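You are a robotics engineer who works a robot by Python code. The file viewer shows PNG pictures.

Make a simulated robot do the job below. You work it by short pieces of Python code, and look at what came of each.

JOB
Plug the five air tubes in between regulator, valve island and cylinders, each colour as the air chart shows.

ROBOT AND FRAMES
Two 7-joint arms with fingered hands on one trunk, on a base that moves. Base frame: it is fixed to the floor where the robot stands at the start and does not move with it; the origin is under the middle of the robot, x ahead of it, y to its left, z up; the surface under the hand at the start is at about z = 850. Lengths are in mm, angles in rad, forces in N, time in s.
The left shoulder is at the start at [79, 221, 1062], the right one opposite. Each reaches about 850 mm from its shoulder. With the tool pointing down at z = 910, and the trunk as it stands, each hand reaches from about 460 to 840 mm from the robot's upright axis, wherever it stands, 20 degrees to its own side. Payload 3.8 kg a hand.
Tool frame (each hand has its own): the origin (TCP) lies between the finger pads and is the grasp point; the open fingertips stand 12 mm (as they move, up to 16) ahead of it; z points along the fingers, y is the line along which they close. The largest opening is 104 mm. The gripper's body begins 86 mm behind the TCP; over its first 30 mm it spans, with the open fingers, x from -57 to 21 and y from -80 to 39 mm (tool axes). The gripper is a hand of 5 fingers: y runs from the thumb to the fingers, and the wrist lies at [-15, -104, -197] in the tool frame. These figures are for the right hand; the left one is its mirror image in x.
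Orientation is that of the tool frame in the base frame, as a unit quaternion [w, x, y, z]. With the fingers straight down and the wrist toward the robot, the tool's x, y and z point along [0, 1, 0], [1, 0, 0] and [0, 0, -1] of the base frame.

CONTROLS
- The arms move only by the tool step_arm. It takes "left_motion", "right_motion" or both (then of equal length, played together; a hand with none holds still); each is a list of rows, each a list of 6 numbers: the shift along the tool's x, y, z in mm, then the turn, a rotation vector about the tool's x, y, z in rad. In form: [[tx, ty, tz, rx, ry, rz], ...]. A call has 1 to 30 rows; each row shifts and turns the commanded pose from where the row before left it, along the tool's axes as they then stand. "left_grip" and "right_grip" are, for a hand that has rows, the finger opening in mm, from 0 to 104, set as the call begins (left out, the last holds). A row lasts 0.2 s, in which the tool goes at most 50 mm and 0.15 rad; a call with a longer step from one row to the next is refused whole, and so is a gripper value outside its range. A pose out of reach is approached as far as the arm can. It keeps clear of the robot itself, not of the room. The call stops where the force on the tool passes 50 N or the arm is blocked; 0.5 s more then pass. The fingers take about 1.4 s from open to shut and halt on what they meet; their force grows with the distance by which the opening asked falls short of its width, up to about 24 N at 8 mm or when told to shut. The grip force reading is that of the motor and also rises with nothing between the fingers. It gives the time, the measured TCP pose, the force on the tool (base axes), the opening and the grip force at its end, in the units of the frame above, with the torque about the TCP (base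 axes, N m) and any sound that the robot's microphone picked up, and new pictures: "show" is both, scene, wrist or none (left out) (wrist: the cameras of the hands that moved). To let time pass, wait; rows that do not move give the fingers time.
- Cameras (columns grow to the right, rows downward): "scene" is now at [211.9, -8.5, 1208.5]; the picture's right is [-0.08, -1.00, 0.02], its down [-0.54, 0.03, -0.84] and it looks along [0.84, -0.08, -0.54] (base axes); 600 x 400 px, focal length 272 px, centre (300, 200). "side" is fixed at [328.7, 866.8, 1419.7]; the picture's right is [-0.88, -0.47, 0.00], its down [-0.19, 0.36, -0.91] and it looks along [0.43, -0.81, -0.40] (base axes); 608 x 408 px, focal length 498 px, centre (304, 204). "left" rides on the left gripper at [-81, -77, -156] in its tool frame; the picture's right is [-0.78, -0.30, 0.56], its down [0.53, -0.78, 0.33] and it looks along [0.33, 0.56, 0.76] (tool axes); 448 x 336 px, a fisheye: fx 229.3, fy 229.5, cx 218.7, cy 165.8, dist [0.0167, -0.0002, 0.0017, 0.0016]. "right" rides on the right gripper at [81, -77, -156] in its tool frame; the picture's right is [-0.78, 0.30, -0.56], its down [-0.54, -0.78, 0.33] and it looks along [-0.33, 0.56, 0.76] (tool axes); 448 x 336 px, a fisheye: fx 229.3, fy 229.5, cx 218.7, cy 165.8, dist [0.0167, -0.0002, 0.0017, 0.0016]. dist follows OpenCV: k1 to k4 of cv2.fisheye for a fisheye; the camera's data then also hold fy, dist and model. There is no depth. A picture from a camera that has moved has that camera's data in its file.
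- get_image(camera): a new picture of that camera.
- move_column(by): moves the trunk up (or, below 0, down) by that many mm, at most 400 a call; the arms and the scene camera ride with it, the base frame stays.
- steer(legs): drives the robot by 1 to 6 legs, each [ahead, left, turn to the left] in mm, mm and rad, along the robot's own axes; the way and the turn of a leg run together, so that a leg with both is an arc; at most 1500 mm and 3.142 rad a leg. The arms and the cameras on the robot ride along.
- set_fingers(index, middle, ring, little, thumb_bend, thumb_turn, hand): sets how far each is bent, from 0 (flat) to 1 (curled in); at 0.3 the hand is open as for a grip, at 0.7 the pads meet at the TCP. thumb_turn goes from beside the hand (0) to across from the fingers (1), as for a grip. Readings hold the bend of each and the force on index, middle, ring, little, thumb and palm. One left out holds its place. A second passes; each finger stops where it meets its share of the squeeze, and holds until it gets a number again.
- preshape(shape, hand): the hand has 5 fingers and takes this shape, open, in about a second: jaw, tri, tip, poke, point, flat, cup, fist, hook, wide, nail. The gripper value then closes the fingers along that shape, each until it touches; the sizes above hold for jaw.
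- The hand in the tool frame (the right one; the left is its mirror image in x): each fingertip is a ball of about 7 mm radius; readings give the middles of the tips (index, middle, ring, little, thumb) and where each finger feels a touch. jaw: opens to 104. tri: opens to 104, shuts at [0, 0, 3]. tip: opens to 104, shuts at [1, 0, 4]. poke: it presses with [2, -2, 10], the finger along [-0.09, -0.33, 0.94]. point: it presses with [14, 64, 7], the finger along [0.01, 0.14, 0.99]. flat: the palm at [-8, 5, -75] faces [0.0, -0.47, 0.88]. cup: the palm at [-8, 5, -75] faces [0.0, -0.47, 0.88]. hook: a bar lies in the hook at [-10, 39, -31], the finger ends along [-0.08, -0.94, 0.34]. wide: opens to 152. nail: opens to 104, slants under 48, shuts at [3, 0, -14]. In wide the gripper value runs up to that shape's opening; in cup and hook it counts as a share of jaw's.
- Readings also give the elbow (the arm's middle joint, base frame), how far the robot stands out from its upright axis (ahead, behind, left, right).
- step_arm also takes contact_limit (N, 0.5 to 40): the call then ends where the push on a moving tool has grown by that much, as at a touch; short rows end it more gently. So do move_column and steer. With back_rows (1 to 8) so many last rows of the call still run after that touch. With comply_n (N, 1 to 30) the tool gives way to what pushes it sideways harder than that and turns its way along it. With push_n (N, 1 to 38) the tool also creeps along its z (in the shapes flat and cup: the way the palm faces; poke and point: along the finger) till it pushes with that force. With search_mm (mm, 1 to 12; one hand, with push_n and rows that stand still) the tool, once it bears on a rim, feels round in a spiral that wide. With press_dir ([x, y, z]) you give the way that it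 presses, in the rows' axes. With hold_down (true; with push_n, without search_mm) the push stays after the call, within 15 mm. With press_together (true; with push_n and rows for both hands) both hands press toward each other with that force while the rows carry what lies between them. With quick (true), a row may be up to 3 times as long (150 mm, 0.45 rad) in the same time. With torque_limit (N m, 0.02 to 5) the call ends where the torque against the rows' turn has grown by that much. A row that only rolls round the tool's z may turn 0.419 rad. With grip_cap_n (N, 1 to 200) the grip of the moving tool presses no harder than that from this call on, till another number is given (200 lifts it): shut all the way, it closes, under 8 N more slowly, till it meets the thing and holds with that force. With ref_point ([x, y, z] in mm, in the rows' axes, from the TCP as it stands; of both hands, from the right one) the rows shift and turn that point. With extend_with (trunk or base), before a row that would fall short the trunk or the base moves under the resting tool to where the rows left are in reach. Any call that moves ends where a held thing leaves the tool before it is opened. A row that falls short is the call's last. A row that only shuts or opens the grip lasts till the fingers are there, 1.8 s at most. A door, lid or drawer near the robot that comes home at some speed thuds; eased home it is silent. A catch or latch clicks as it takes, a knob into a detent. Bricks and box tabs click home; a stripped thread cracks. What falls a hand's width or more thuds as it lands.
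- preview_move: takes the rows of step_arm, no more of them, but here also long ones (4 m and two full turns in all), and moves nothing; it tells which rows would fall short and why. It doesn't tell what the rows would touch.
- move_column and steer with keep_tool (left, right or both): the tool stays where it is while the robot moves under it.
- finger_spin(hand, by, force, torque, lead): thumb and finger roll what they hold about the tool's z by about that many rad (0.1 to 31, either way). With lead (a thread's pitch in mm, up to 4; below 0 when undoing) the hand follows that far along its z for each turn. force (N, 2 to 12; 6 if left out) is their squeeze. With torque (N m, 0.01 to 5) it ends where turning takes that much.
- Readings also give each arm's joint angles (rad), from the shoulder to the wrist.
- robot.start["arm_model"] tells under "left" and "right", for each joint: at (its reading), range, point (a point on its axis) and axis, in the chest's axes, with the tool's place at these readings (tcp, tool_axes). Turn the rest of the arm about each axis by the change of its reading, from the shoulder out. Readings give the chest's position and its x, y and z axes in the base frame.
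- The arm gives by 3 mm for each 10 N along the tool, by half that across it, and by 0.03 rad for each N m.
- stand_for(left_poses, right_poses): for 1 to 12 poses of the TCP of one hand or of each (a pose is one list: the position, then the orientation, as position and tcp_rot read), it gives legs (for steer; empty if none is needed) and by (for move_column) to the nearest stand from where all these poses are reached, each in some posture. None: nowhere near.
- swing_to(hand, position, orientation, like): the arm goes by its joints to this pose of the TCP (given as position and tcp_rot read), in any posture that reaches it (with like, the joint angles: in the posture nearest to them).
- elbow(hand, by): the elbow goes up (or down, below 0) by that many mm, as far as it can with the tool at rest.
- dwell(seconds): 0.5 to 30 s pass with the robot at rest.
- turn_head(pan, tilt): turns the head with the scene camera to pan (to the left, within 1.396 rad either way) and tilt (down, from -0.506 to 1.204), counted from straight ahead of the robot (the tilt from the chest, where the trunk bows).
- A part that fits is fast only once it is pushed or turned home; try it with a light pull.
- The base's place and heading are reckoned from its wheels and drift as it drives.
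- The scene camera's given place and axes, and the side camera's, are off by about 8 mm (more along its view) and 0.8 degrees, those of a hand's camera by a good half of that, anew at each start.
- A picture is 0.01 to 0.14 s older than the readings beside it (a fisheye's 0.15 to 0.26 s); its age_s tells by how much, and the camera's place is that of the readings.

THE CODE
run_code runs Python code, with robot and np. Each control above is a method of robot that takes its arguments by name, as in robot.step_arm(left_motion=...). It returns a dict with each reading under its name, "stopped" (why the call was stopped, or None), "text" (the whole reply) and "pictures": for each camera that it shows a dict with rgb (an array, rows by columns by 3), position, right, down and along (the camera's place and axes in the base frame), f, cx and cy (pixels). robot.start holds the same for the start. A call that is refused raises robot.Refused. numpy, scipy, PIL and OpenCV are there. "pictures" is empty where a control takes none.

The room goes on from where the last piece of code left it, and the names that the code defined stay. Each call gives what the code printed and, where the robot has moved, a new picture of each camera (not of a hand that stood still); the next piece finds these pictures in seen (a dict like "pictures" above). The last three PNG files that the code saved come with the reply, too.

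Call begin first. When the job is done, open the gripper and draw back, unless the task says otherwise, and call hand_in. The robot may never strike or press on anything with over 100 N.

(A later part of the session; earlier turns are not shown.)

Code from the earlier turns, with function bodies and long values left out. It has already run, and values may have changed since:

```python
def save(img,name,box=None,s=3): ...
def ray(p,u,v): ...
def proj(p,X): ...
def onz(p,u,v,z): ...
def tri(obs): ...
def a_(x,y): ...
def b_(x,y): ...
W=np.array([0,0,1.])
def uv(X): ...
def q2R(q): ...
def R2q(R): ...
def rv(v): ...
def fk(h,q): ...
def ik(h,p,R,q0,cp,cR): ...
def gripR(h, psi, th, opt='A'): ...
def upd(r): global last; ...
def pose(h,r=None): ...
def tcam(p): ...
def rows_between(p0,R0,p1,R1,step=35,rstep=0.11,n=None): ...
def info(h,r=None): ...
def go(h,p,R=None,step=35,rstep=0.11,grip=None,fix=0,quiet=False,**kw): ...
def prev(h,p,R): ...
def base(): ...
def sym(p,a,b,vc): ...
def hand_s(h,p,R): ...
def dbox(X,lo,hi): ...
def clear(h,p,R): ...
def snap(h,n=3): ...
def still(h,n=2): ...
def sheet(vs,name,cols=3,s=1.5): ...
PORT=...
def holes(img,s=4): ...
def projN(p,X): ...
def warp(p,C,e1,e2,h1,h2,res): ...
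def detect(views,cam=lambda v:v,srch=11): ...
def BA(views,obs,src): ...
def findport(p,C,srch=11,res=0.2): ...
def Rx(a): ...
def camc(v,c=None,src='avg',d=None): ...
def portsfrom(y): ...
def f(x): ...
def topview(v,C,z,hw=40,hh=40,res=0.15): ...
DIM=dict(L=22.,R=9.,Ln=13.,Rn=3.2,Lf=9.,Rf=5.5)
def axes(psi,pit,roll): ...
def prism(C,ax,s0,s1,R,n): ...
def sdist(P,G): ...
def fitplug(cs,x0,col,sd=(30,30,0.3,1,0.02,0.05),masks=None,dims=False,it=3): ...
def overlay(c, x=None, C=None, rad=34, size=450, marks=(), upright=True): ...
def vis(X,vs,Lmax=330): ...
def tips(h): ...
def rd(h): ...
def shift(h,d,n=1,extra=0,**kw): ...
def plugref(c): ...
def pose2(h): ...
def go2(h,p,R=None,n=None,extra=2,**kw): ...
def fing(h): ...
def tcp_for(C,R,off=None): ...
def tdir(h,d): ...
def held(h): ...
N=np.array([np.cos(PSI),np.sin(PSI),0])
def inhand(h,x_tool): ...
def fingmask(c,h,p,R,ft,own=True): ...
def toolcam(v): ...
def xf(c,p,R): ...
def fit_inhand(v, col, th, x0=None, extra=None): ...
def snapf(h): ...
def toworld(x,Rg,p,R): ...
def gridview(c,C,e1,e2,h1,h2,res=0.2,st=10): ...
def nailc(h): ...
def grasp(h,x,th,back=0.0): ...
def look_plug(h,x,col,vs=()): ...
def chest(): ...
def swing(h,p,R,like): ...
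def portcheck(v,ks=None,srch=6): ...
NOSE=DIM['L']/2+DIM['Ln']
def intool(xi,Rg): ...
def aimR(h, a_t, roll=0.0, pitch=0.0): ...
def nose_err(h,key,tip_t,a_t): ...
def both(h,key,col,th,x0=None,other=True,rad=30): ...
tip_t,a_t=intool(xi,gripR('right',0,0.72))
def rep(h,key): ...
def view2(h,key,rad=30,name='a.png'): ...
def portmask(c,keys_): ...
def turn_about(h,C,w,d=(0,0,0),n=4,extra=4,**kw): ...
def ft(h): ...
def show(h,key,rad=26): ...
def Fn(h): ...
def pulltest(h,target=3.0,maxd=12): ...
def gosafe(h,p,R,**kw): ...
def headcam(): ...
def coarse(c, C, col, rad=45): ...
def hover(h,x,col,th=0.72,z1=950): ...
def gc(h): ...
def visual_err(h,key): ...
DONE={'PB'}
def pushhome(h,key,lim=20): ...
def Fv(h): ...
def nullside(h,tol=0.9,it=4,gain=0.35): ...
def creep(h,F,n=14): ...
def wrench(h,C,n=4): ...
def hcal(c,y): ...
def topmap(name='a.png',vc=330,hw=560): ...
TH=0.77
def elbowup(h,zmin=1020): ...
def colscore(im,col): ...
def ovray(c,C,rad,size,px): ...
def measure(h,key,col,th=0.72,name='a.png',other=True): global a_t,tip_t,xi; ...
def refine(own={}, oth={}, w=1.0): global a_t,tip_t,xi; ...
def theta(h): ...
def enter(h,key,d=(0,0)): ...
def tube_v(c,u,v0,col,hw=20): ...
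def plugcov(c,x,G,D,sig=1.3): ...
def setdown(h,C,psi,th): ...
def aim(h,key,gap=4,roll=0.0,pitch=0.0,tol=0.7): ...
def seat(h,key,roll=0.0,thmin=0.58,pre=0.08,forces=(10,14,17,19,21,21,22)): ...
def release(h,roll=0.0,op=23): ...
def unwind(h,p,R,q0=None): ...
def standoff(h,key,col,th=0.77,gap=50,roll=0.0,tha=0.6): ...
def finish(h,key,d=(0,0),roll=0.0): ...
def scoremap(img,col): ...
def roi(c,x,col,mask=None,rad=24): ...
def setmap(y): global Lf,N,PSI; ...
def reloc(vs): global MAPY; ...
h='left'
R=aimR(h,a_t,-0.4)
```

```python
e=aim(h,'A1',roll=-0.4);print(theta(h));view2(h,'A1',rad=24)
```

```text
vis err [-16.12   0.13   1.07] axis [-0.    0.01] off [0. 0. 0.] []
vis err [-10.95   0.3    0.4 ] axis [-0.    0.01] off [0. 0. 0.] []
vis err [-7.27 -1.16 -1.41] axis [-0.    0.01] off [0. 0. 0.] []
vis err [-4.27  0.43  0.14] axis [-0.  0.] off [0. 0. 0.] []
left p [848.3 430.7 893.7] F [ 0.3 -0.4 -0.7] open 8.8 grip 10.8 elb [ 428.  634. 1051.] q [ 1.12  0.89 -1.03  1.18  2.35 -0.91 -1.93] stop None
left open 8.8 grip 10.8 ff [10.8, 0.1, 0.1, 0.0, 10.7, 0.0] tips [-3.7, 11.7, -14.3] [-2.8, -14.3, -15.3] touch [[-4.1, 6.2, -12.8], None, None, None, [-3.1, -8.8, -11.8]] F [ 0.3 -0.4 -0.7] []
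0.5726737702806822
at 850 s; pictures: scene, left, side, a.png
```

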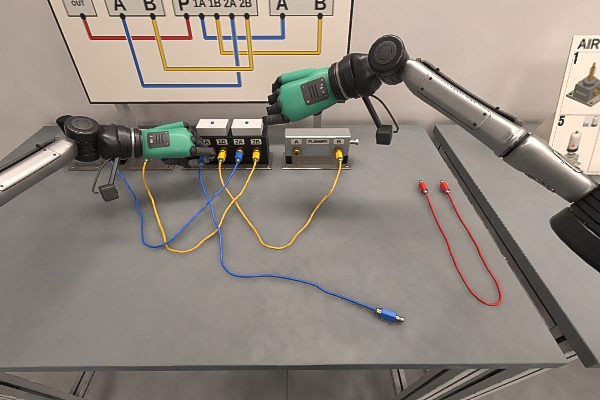

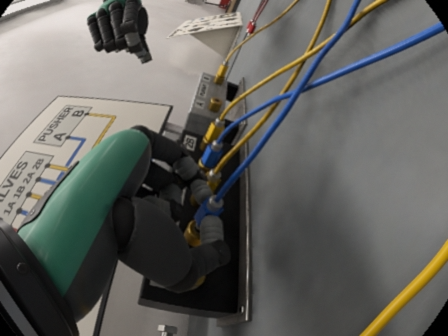

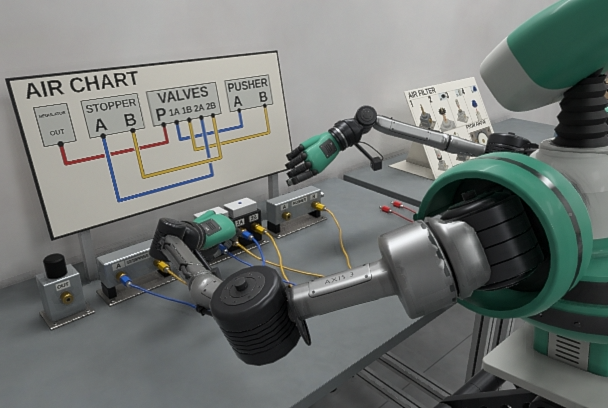

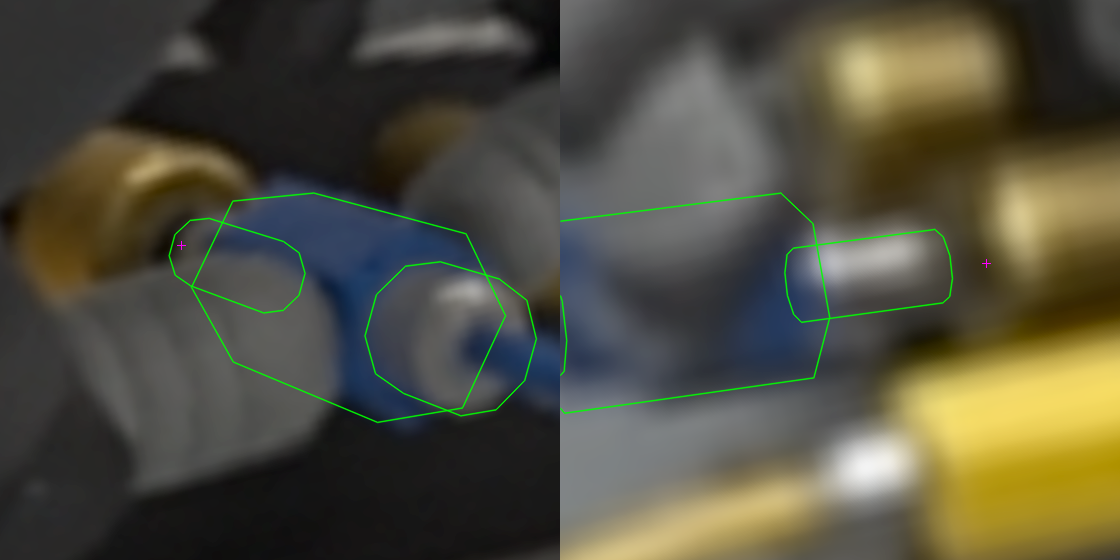

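```python
ok=finish(h,'A1',(0,0.2),-0.4);print(ok,DONE)
```

```text
nose [0.3 0.4 0.8] F [-1.1  0.  -0.5] open 9.3 ff [14.0, 0.0, 0.1, 0.0, 14.6, 0.0] ["stopped in row 7 (left hand): the force on the tool changed by as much as was asked; the commanded pose now lies on the row's line, as far along as the tool got"]
F [-1.5 -0.4 -0.4] M [-0.01  0.01  0.05] ff 11.4 11.9 mid [842.1 436.6 903.2] []
left open 9.3 grip 10.8 ff [11.4, 0.1, 0.0, 0.1, 11.9, 0.0] tips [-3.7, 11.7, -14.3] [-3.9, -13.5, -14.8] touch [[-3.6, 6.4, -14.4], None, None, None, [-4.0, -9.4, -13.0]] F [-1.6  0.2 -1.2] []
False {'A2', 'B1', 'B2', 'PB', 'SB', 'SA'}
at 853 s; pictures: scene, left, side, a.png
```

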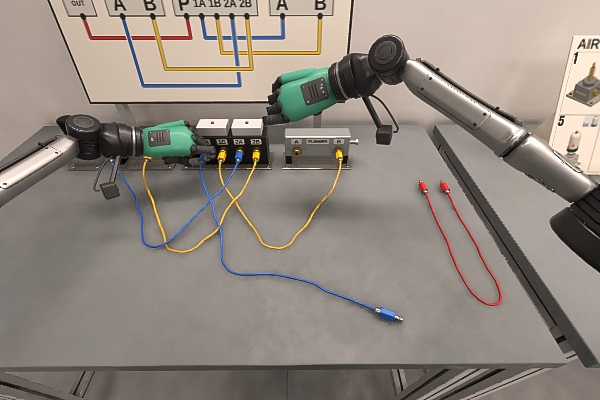

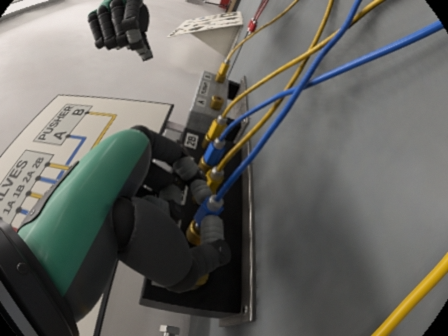

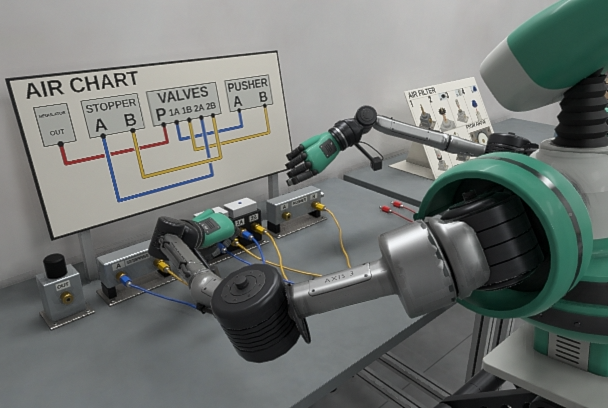

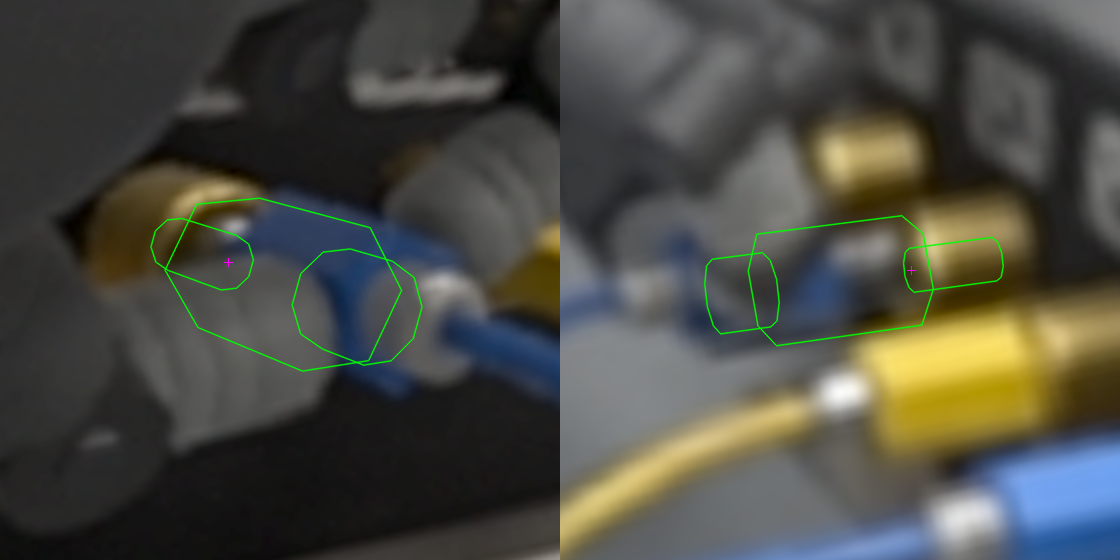

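```python
shift(h,-N*4,n=3,extra=3);fing(h);e=visual_err(h,'A1');view2(h,'A1',rad=24)
print(DIM,NOSE)
```

```text
left open 9.3 grip 10.2 ff [11.0, 0.0, 0.1, 0.0, 11.1, 0.0] tips [-3.7, 11.7, -14.3] [-3.9, -13.5, -14.8] touch [[-3.3, 6.0, -14.3], None, None, None, [-4.0, -9.4, -12.8]] F [-0.2 -0.2  0.1] []
vis err [-2.11  0.22  1.56] axis [-0.  0.] off [0. 0. 0.] []
{'L': 22.2, 'R': 8.1, 'Ln': 13, 'Rn': 3.2, 'Lf': 7.5, 'Rf': 5.3, 'dil': 0.0} 24.1
at 855 s; pictures: scene, side, a.png
```

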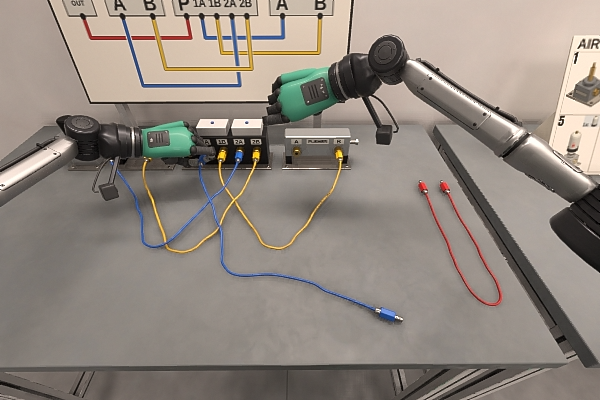

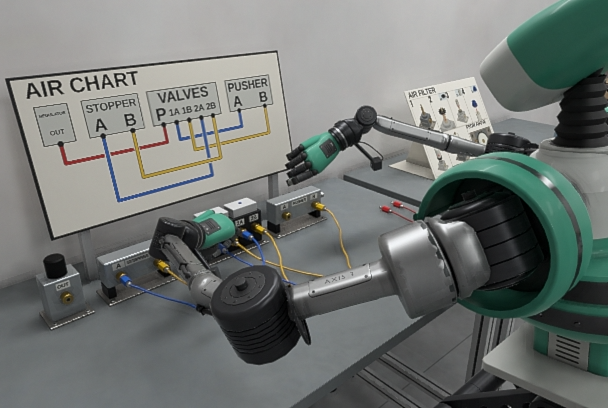

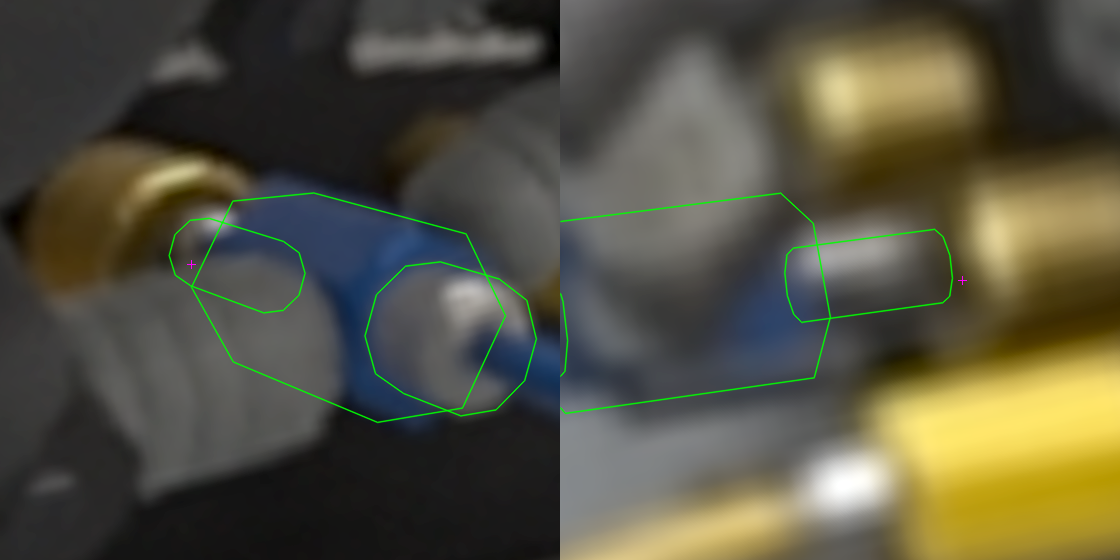

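```python
shift(h,-W*1.9,n=2,extra=4);e=visual_err(h,'A1');view2(h,'A1',rad=24)
```

```text
vis err [-2.97  0.99 -0.78] axis [-0.  0.] off [0. 0. 0.] []
at 856 s; pictures: scene, side, a.png
```

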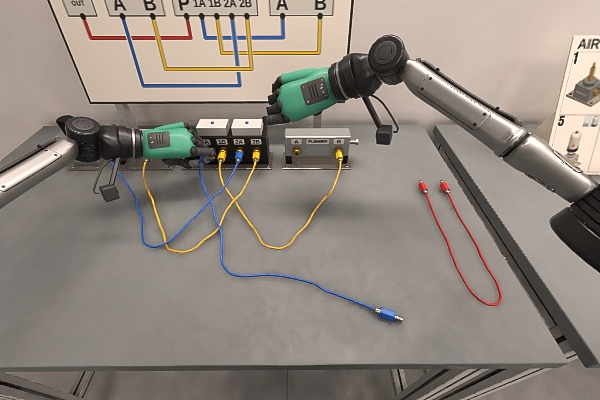

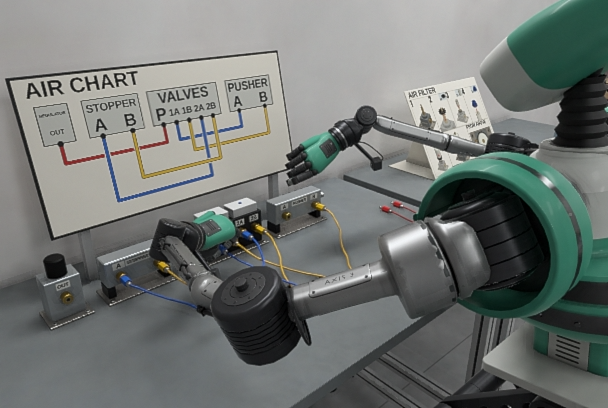

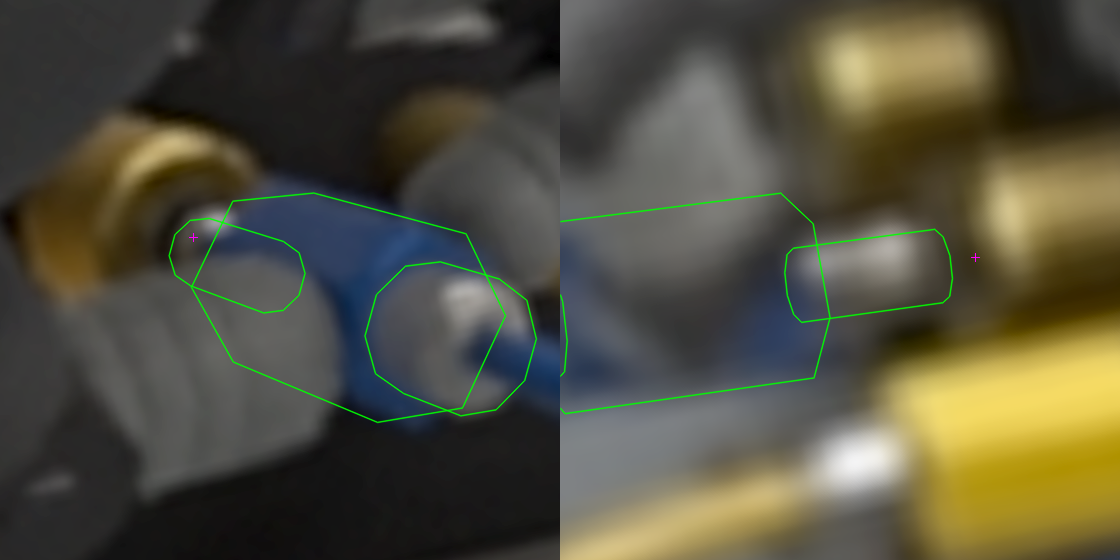

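```python
dep=enter(h,'A1',(0,0.2));fing(h);print(dep);show(h,'A1',30)
```

```text
nose [ 4.3 -0.1 -0.6] F [-1.8 -1.5 -0.9] open 8.3 ff [20.3, 0.0, 0.0, 0.0, 19.9, 0.1] ["stopped in row 10 (left hand): the force on the tool changed by as much as was asked; the commanded pose now lies on the row's line, as far along as the tool got"]
F [-1.5 -1.  -1.3] M [-0.02 -0.01  0.  ] ff 10.0 12.9 mid [846.7 436.7 902.3] []
left open 8.2 grip 10.7 ff [10.0, 0.0, 0.1, 0.0, 12.9, 0.0] tips [-5.3, 10.8, -13.6] [-2.8, -14.1, -15.2] touch [[-2.7, 6.0, -13.2], None, None, None, [-3.1, -8.8, -12.2]] F [-1.2  0.5 -0.7] []
4.767870692245563
at 861 s; pictures: scene, left, side, a.png
```

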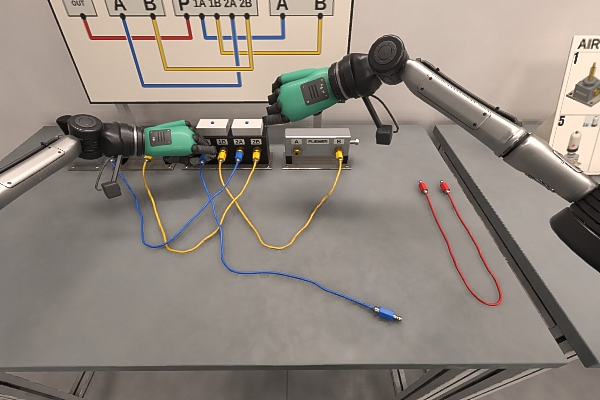

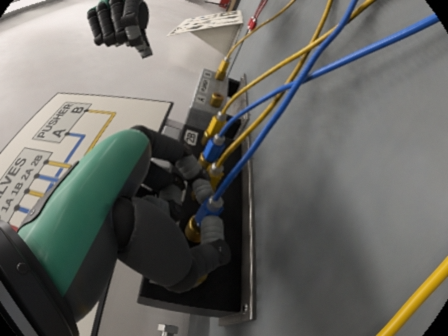

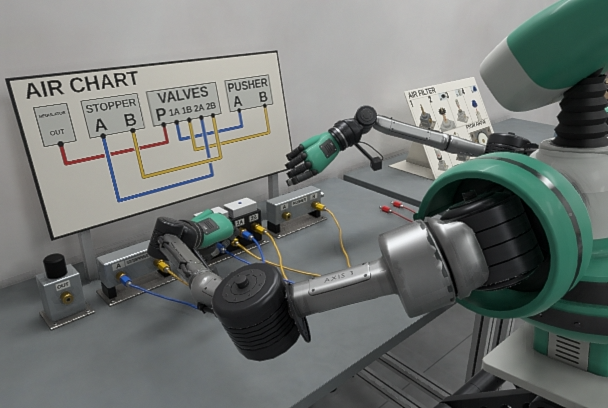

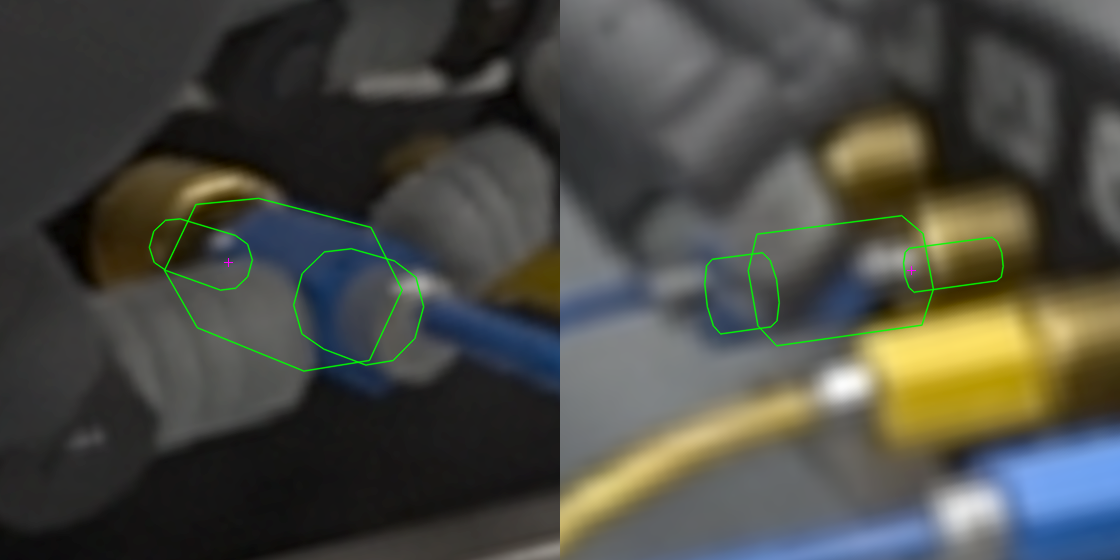

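```python
ok=seat(h,'A1',-0.4);print('SNAP',ok);fing(h)
if ok:
    ok=pulltest(h,maxd=15)
    if ok and release(h,-0.4): DONE.add('A1')
show(h,'A1',30);print(DONE)
```

```text
F [-2.   0.2 -1.8] M [-0.01  0.04 -0.01] ff 19.9 21.1 mid [845.4 437.2 902.2] []
F [-5.8 -1.9 -1.9] M [-0.   -0.05  0.03] ff 21.4 21.7 mid [848.9 436.7 901.5] []
  F [-7.8 -0.9 -2.1] M [-11.  20.  11.] th 0.57
F [-11.4  -2.1  -1.8] M [ 0.   -0.09  0.08] ff 23.2 25.0 mid [852.3 435.3 898.9] []
  F [-12.9  -1.2  -2.6] M [-2. 20.  9.] th 0.56
F [-14.   -1.5  -2.2] M [ 0.03 -0.07  0.08] ff 24.6 27.9 mid [855.5 436.3 900.2] ['heard: snap']
SNAP True
left open 8.2 grip 23.8 ff [24.6, 0.1, 0.1, 0.0, 27.9, 0.0] tips [-3.1, 10.3, -14.2] [-4.1, -13.0, -16.0] touch [[-0.3, 5.7, -11.3], None, None, None, [-2.9, -7.6, -12.1]] F [-16.8  -1.5  -2. ] ['heard: snap']
back 2.5 F -14.4; back 5.0 F -7.1; back 7.5 F -1.9; back 9.2 F -0.4; back 10.4 F 1.4; back 11.1 F 2.0; back 11.8 F 4.0; HOLDS
F [ 4.  -3.  -4.6] M [-0.05  0.15  0.04] ff 21.2 27.3 mid [855.5 435.8 900.7] []
left open 23.1 grip 0.0 ff [0.0, 0.1, 0.0, 0.1, 0.0, 0.1] tips [-1.2, 19.1, -12.7] [-1.9, -18.1, -15.3] touch None F [0.1 0.5 0.1] []
F [ 0.3 -0.1  0.5] M [-0.01 -0.   -0.01] ff 0.0 0.0 mid [843.2 443.7 923.3] []
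left p [810.7 442.1 957.1] F [ 0.1 -0.2  0.5] open 23.1 grip 0.1 elb [ 396.  663. 1069.] q [ 1.09  1.05 -0.92  1.4   2.33 -0.97 -1.83] stop None
{'A2', 'B1', 'B2', 'PB', 'SB', 'SA', 'A1'}
at 891 s; pictures: scene, left, side, a.png
```

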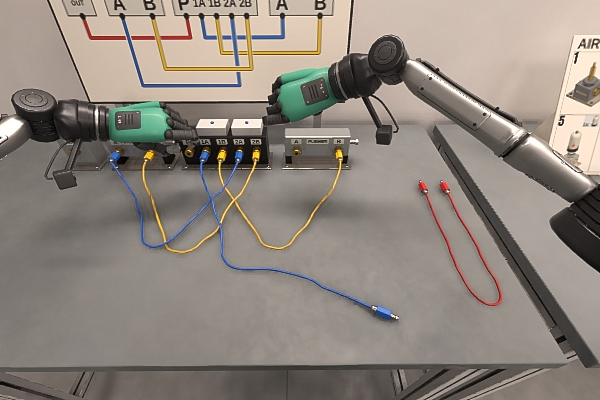

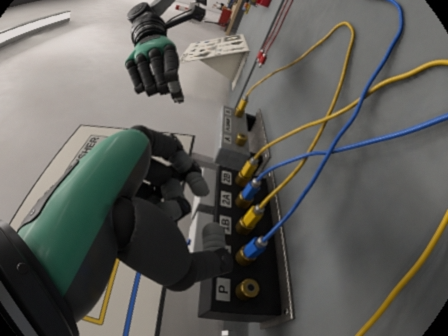

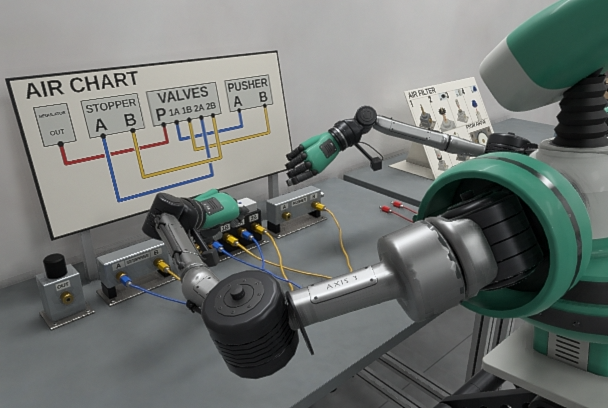

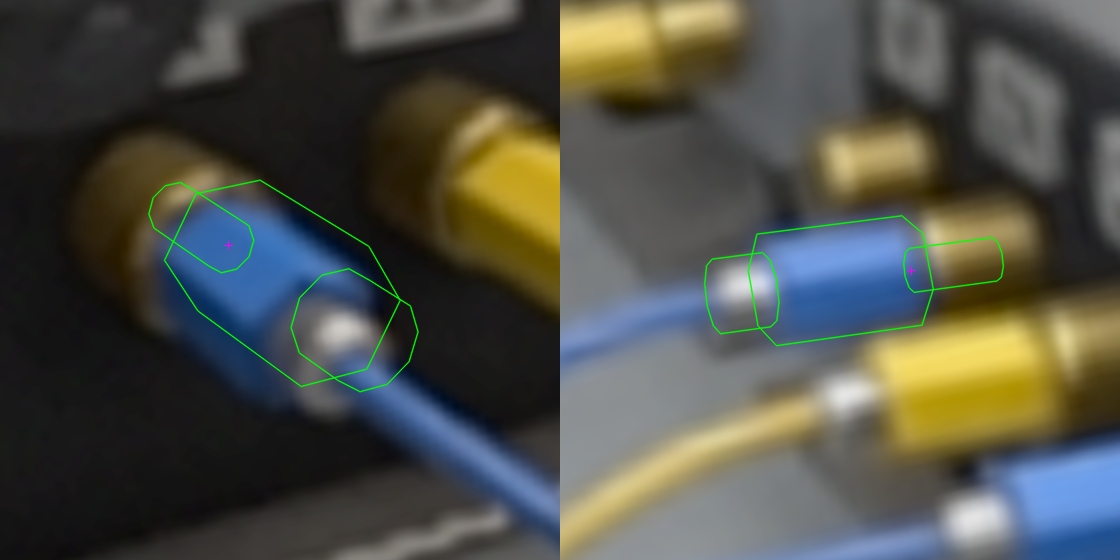

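```python
gosafe('right',[780,-140,1060],gripR('right',0.0,0.77))
gosafe('left',[760,430,1010],gripR('left',-0.3,0.77))
c=topmap(vc=200,hw=400)
```

```text
right p [ 777.4 -138.7 1060.6] F [-0.7 -0.3  0.5] open 23.1 grip 0.0 elb [ 335. -299. 1127.] q [ 1.27  1.35 -0.88  1.66  2.04 -1.02 -1.66] stop None
left p [ 761.8  428.  1009.7] F [-0.1 -0.1 -0.6] open 23.1 grip 0.1 elb [ 368.  689. 1110.] q [ 1.23  1.22 -0.96  1.76  2.06 -1.   -1.79] stop None
at 896 s; pictures: scene, right, left, side, a.png
```

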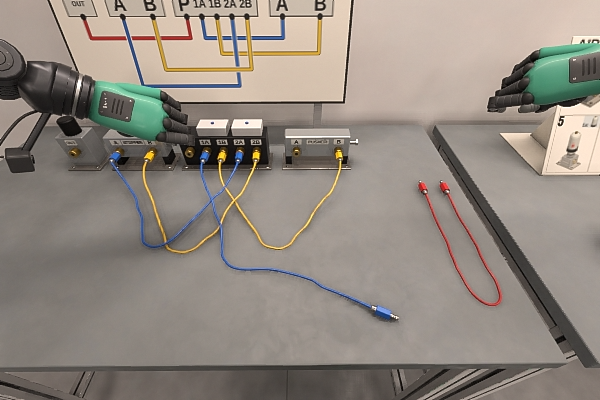

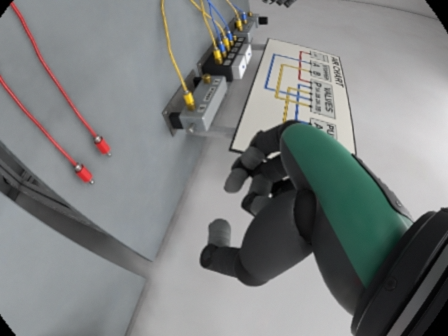

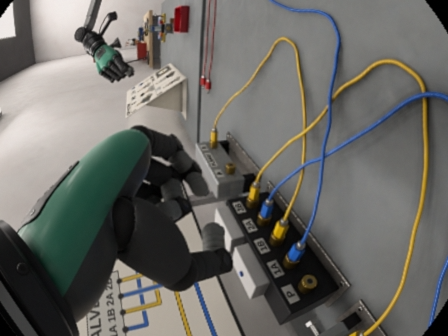

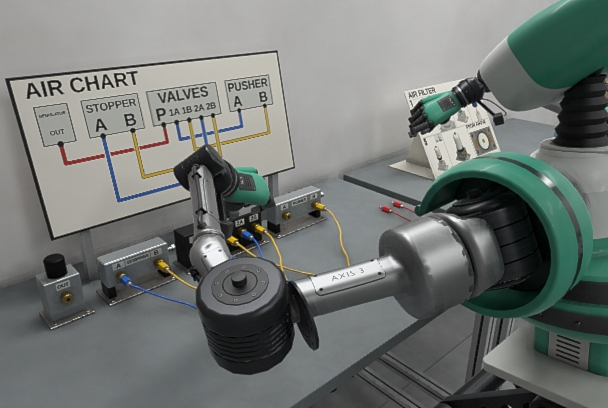

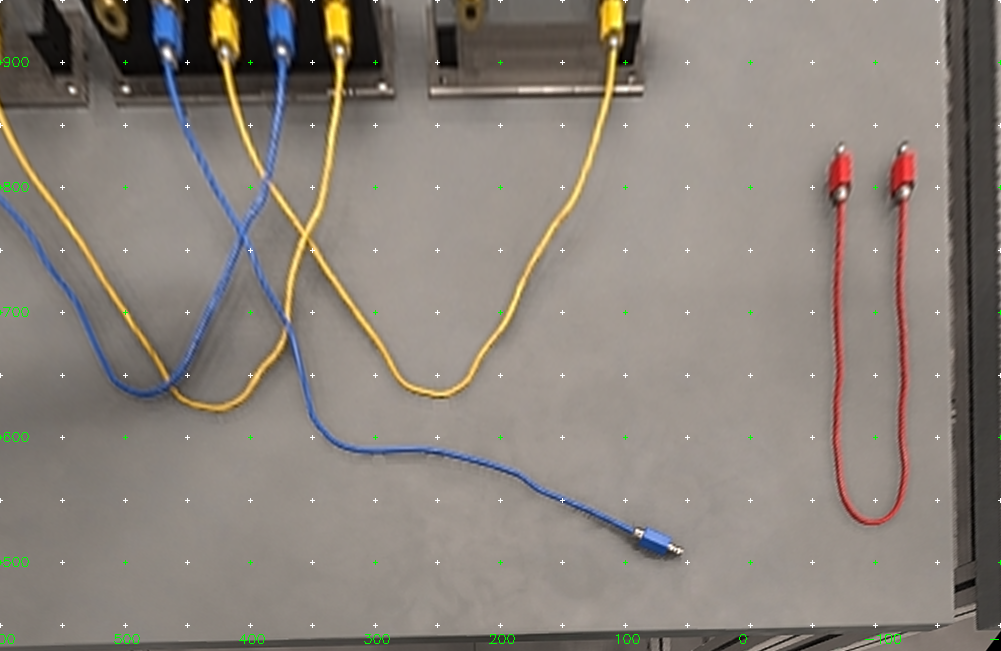

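```python
h='left'
upd(robot.step_arm(left_motion=[[0]*6]*3,left_grip=27))
gosafe(h,[660,260,1000],gripR(h,-1.1,TH))
x=hover(h,np.array([515,77,857.3,-2.05,0,0]),'b',TH)
elbowup(h,1020);fing(h)
```

```text
left p [ 657.5  260.3 1001.9] F [ 0.5 -0.4 -0.1] open 26.0 grip 0.1 elb [ 451.  627. 1079.] q [ 1.29  0.86 -1.03  1.75  2.2  -1.39 -2.12] stop None
left p [511.3  65.9 939. ] F [0.2 0.6 0. ] open 26.0 grip 0.1 elb [ 528.  430. 1050.] q [ 1.34  0.12 -1.29  1.44  2.14 -1.72 -2.49] stop None
port offsets (v,z) {}
far [516.87  77.91 857.3   -2.01  -0.01  -0.03] 0.076
left p [510.8  67.3 880.4] F [ 0.5 -0.7 -0.6] open 26.0 grip 0.0 elb [ 517.  432. 1025.] q [ 1.25  0.13 -1.35  1.4   2.06 -1.66 -2.58] stop None
plug [515.76  77.84 857.31  -2.03  -0.03  -0.06] 0.126
left open 26.0 grip 0.1 ff [0.1, 0.0, 0.0, 0.0, 0.0, 0.0] tips [-2.2, 21.1, -12.5] [-1.6, -20.6, -15.3] touch None F [-0.2 -0.3  0.1] []
at 903 s; pictures: scene, left, side, a.png
```

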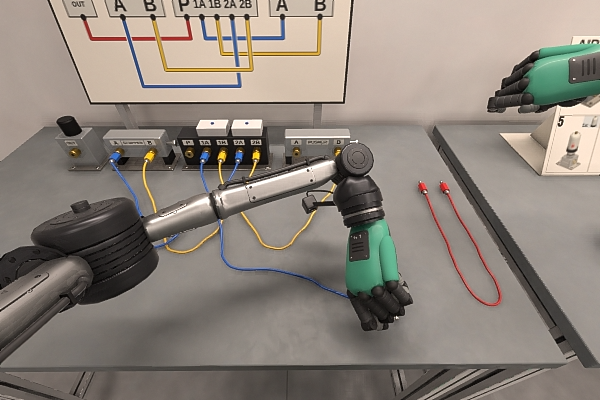

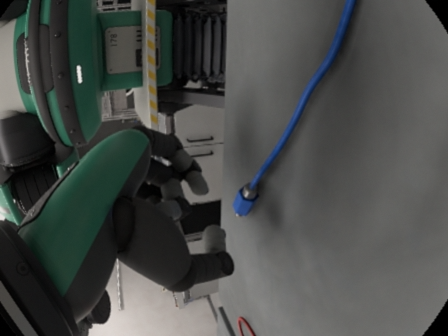

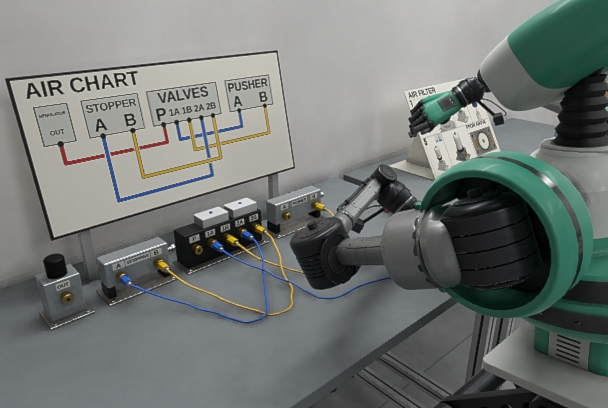

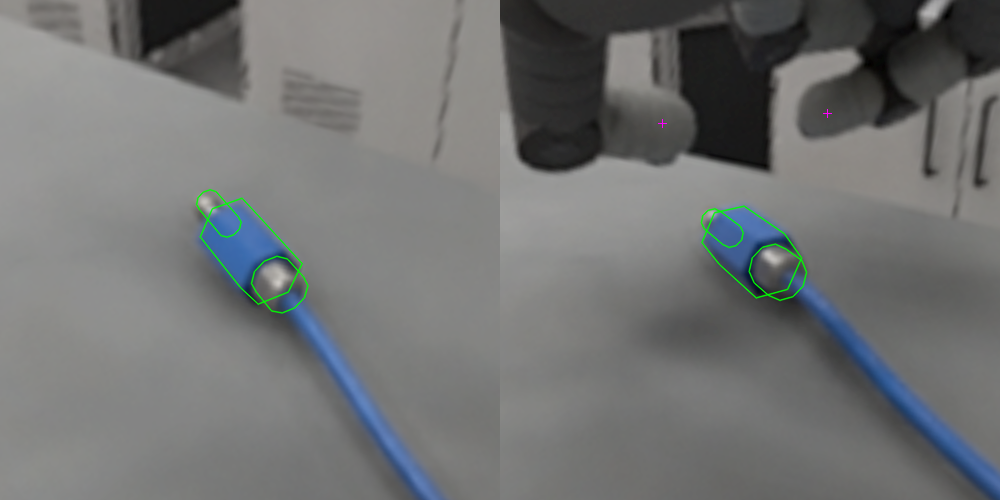

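```python
ok=grasp(h,x,TH,back=3.2);print(ok);info(h)
if ok:
    shift(h,W*35,n=5);fing(h)
    v=snapf(h);xi,e,c,Rg,mid=fit_inhand(v,'b',TH);print(xi,e,mid)
    sheet([overlay(c,xi,rad=28,size=560)],'a.png',1,1)
    for C,ps in [([590,90,925],-1.5),([690,140,935],-0.8),([770,210,930],-0.1)]:
        R=gripR(h,ps,0.7)
        gosafe(h,tcp_for(C,R,gc(h)),R,step=14,rstep=0.06);fing(h)
        assert held(h)
```

```text
err [ 0.68 -0.06  1.03]
left open 26.7 grip 0.0 ff [1.1, 0.0, 0.0, 0.0, 0.2, 0.0] tips [-1.2, 20.6, -14.0] [-1.5, -22.8, -15.0] touch [[-5.7, 17.1, -5.5], None, None, None, None] F [-0.1  0.1  0.6] []
[858.82 859.42] stopped in row 10 (left hand): the force on the tool changed by as much as was asked; the commanded pose now lies on the row's line, as far along as the tool got
left open 11.5 grip 5.1 ff [7.9, 0.0, 0.0, 0.1, 6.5, 0.0] tips [-2.7, 11.7, -13.8] [-3.0, -15.4, -14.6] touch [[-2.5, 7.3, -9.9], None, None, None, [-3.9, -8.9, -10.7]] F [-0.2 -0.9  4.3] []
left open 10.8 grip 2.8 ff [3.6, 0.0, 0.0, 0.1, 3.5, 0.1] tips [-2.5, 12.0, -13.1] [-3.0, -15.4, -14.6] touch [[-2.7, 7.0, -12.9], None, None, None, [-4.7, -9.0, -11.7]] F [ 0.3  0.6 -0.3] []
left open 9.1 grip 10.4 ff [10.5, 0.1, 0.0, 0.0, 10.1, 0.0] tips [-3.4, 10.9, -13.4] [-3.8, -13.9, -15.7] touch [[-1.6, 6.0, -12.5], None, None, None, [-1.9, -9.0, -11.0]] F [0.7 0.2 0. ] []
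True
left p [512.9  69.6 857.7] F [0.7 0.2 0. ] open 9.1 grip 10.4 elb [ 512.  432. 1016.] q [ 1.22  0.13 -1.36  1.36  2.02 -1.67 -2.63] stop None
left open 9.1 grip 10.9 ff [10.3, 0.0, 0.1, 0.1, 10.1, 0.0] tips [-3.4, 10.9, -13.4] [-3.8, -13.9, -15.7] touch [[-2.5, 5.9, -11.9], None, None, None, [-3.3, -9.2, -11.3]] F [ 0.3 -0.6  0.1] []
[-6.68  1.51  6.69 -0.03  0.16 -0.03] 0.10740769382975726 [-12.71   1.5    7.94]
left p [591.1  78.3 919.4] F [-0.6  0.3 -0.4] open 9.1 grip 10.9 elb [ 518.  479. 1043.] q [ 1.3   0.3  -1.25  1.5   2.02 -1.42 -2.2 ] stop None
left open 9.1 grip 10.9 ff [10.1, 0.1, 0.0, 0.0, 9.9, 0.0] tips [-3.4, 10.9, -13.4] [-3.8, -13.9, -15.7] touch [[-1.9, 5.6, -12.6], None, None, None, [-2.5, -8.8, -10.8]] F [-0.6  0.3 -0.4] []
left p [696.1 130.6 923.7] F [-0.7  0.4  0.7] open 9.2 grip 10.6 elb [ 491.  552. 1046.] q [ 1.27  0.54 -1.21  1.65  1.81 -1.01 -1.74] stop None
left open 9.2 grip 10.6 ff [10.0, 0.0, 0.0, 0.0, 9.9, 0.1] tips [-3.1, 10.8, -13.3] [-3.8, -13.9, -15.7] touch [[-2.4, 5.3, -12.0], None, None, None, [-2.8, -9.1, -11.2]] F [-0.7  0.4  0.7] []
left p [778.9 207.1 924.5] F [-0.6  0.4  0.4] open 9.1 grip 11.2 elb [ 480.  592. 1067.] q [ 1.32  0.7  -1.3   1.78  1.22 -0.72 -0.86] stop None
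left open 9.1 grip 11.2 ff [10.5, 0.0, 0.0, 0.0, 10.6, 0.0] tips [-3.6, 11.2, -12.3] [-2.2, -14.1, -15.3] touch [[-2.1, 6.3, -11.9], None, None, None, [-1.8, -9.3, -9.9]] F [-0.6  0.4  0.4] []
at 924 s; pictures: scene, left, side, a.png
```

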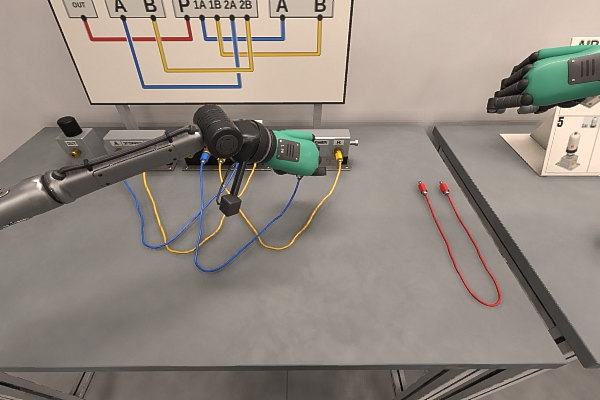

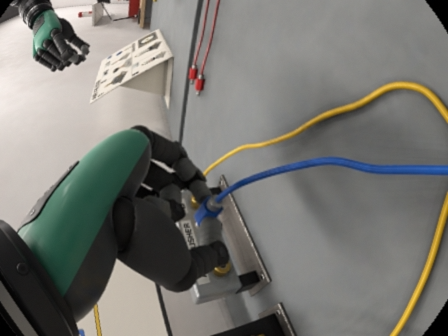

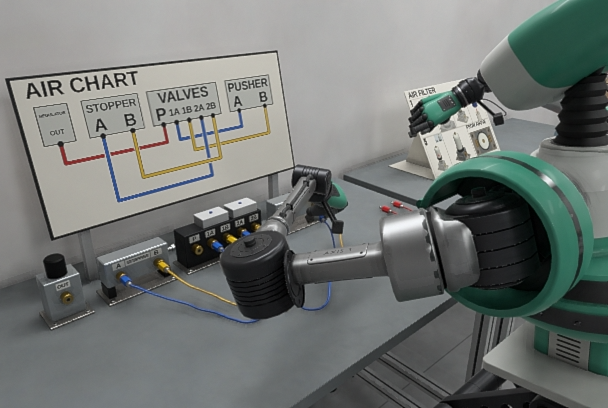

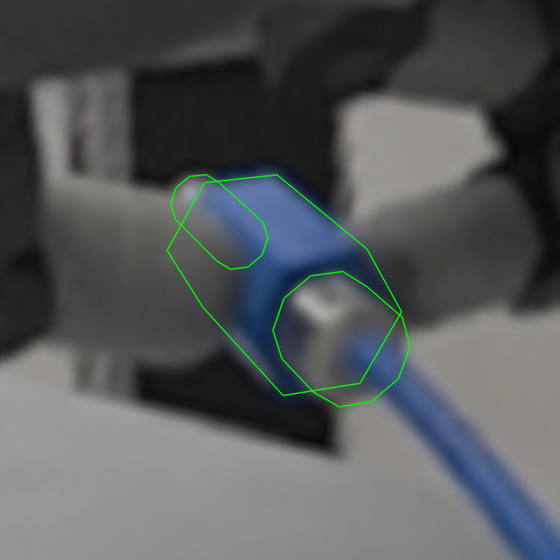

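```python
gosafe('right',[840,219-185,1015],gripR('right',0.55,0.95))
standoff(h,'PA','b',TH,gap=45,roll=0.0,tha=0.62)
```

```text
right p [ 842.8   35.8 1012.8] F [-0.7  0.9 -0.3] open 23.1 grip 0.0 elb [ 455. -216. 1074.] q [ 1.27  0.82 -0.91  1.31  2.09 -1.17 -2.2 ] stop None
left p [814.8 221.  891.2] F [0.9 0.8 0.3] open 9.1 grip 10.6 elb [ 492.  568. 1060.] q [ 1.32  0.61 -1.3   1.58  1.24 -0.75 -0.84] stop None
left open 9.1 grip 10.6 ff [10.4, 0.0, 0.0, 0.0, 10.5, 0.0] tips [-3.6, 11.2, -12.3] [-2.2, -14.1, -15.3] touch [[-2.3, 5.6, -12.5], None, None, None, [-1.6, -8.9, -10.2]] F [0.9 0.8 0.3] []
inhand [-7.04  1.43  6.67 -0.03  0.21  0.92] 0.076 [-11.69   1.45   7.89]
port offsets (v,z) {}
at 928 s; pictures: scene, right, left, side, a.png
```

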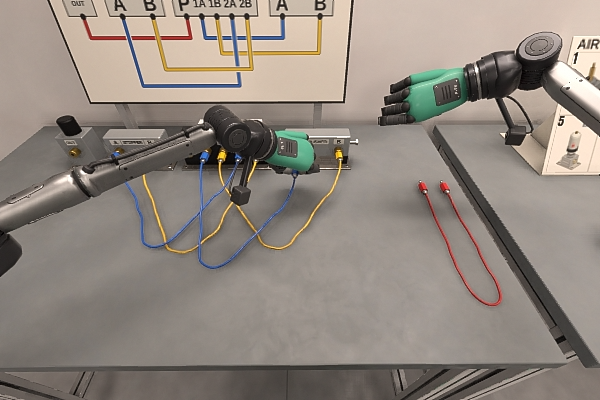

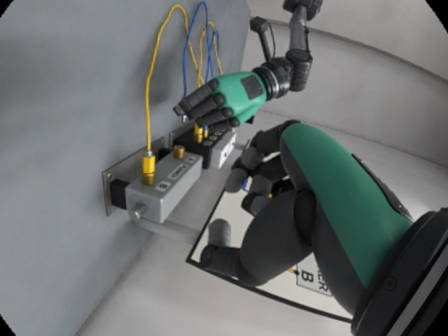

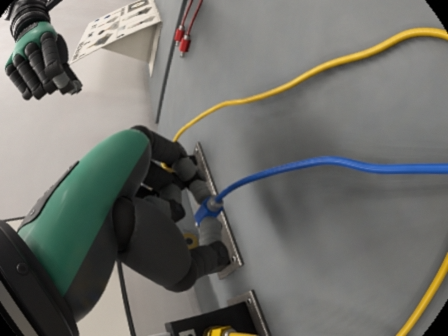

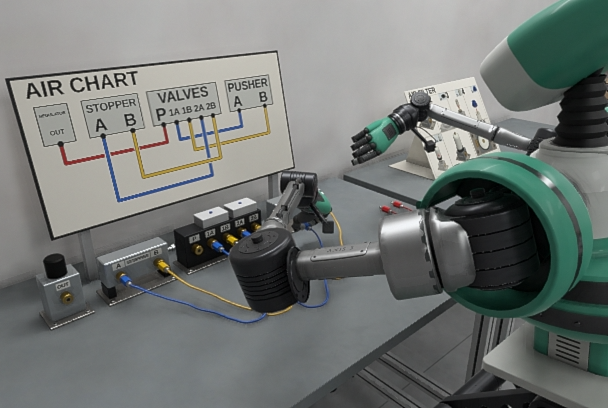

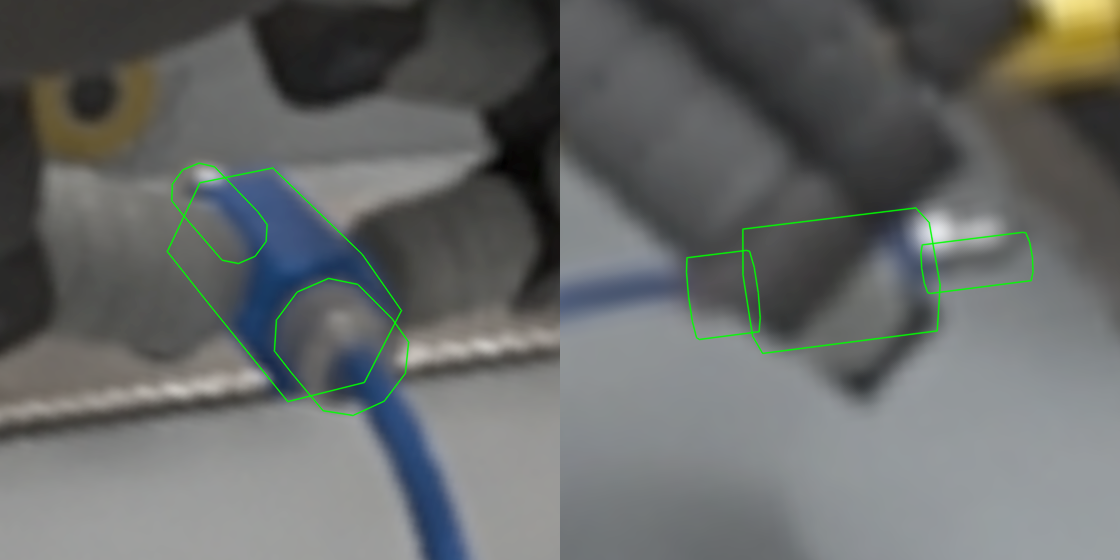

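```python
e=aim(h,'PA',roll=0.0,gap=3);print(theta(h));view2(h,'PA',rad=24)
```

```text
vis err [-13.09  -1.33  -1.06] axis [0.01 0.  ] off [0. 0. 0.] []
vis err [-8.73  0.33 -0.12] axis [0.01 0.  ] off [0. 0. 0.] []
vis err [-4.27  0.05  0.04] axis [0.01 0.  ] off [0. 0. 0.] []
vis err [-3.82  0.45 -1.33] axis [0.01 0.  ] off [0. 0. 0.] []
vis err [-2.14  0.34 -0.8 ] axis [0.01 0.  ] off [0. 0. 0.] []
vis err [-1.89  0.22 -0.3 ] axis [0.01 0.  ] off [0. 0. 0.] []
left p [853.8 219.8 891.6] F [-0.4 -0.4 -0.5] open 8.9 grip 10.7 elb [ 508.  538. 1061.] q [ 1.35  0.49 -1.27  1.35  1.36 -0.79 -0.96] stop None
left open 8.9 grip 10.7 ff [9.7, 0.0, 0.1, 0.0, 9.9, 0.1] tips [-3.7, 10.8, -13.0] [-2.2, -14.2, -14.9] touch [[-2.8, 6.0, -12.8], None, None, None, [-2.2, -9.1, -12.0]] F [-0.4 -0.4 -0.5] []
0.5595169512777074
at 937 s; pictures: scene, left, side, a.png
```

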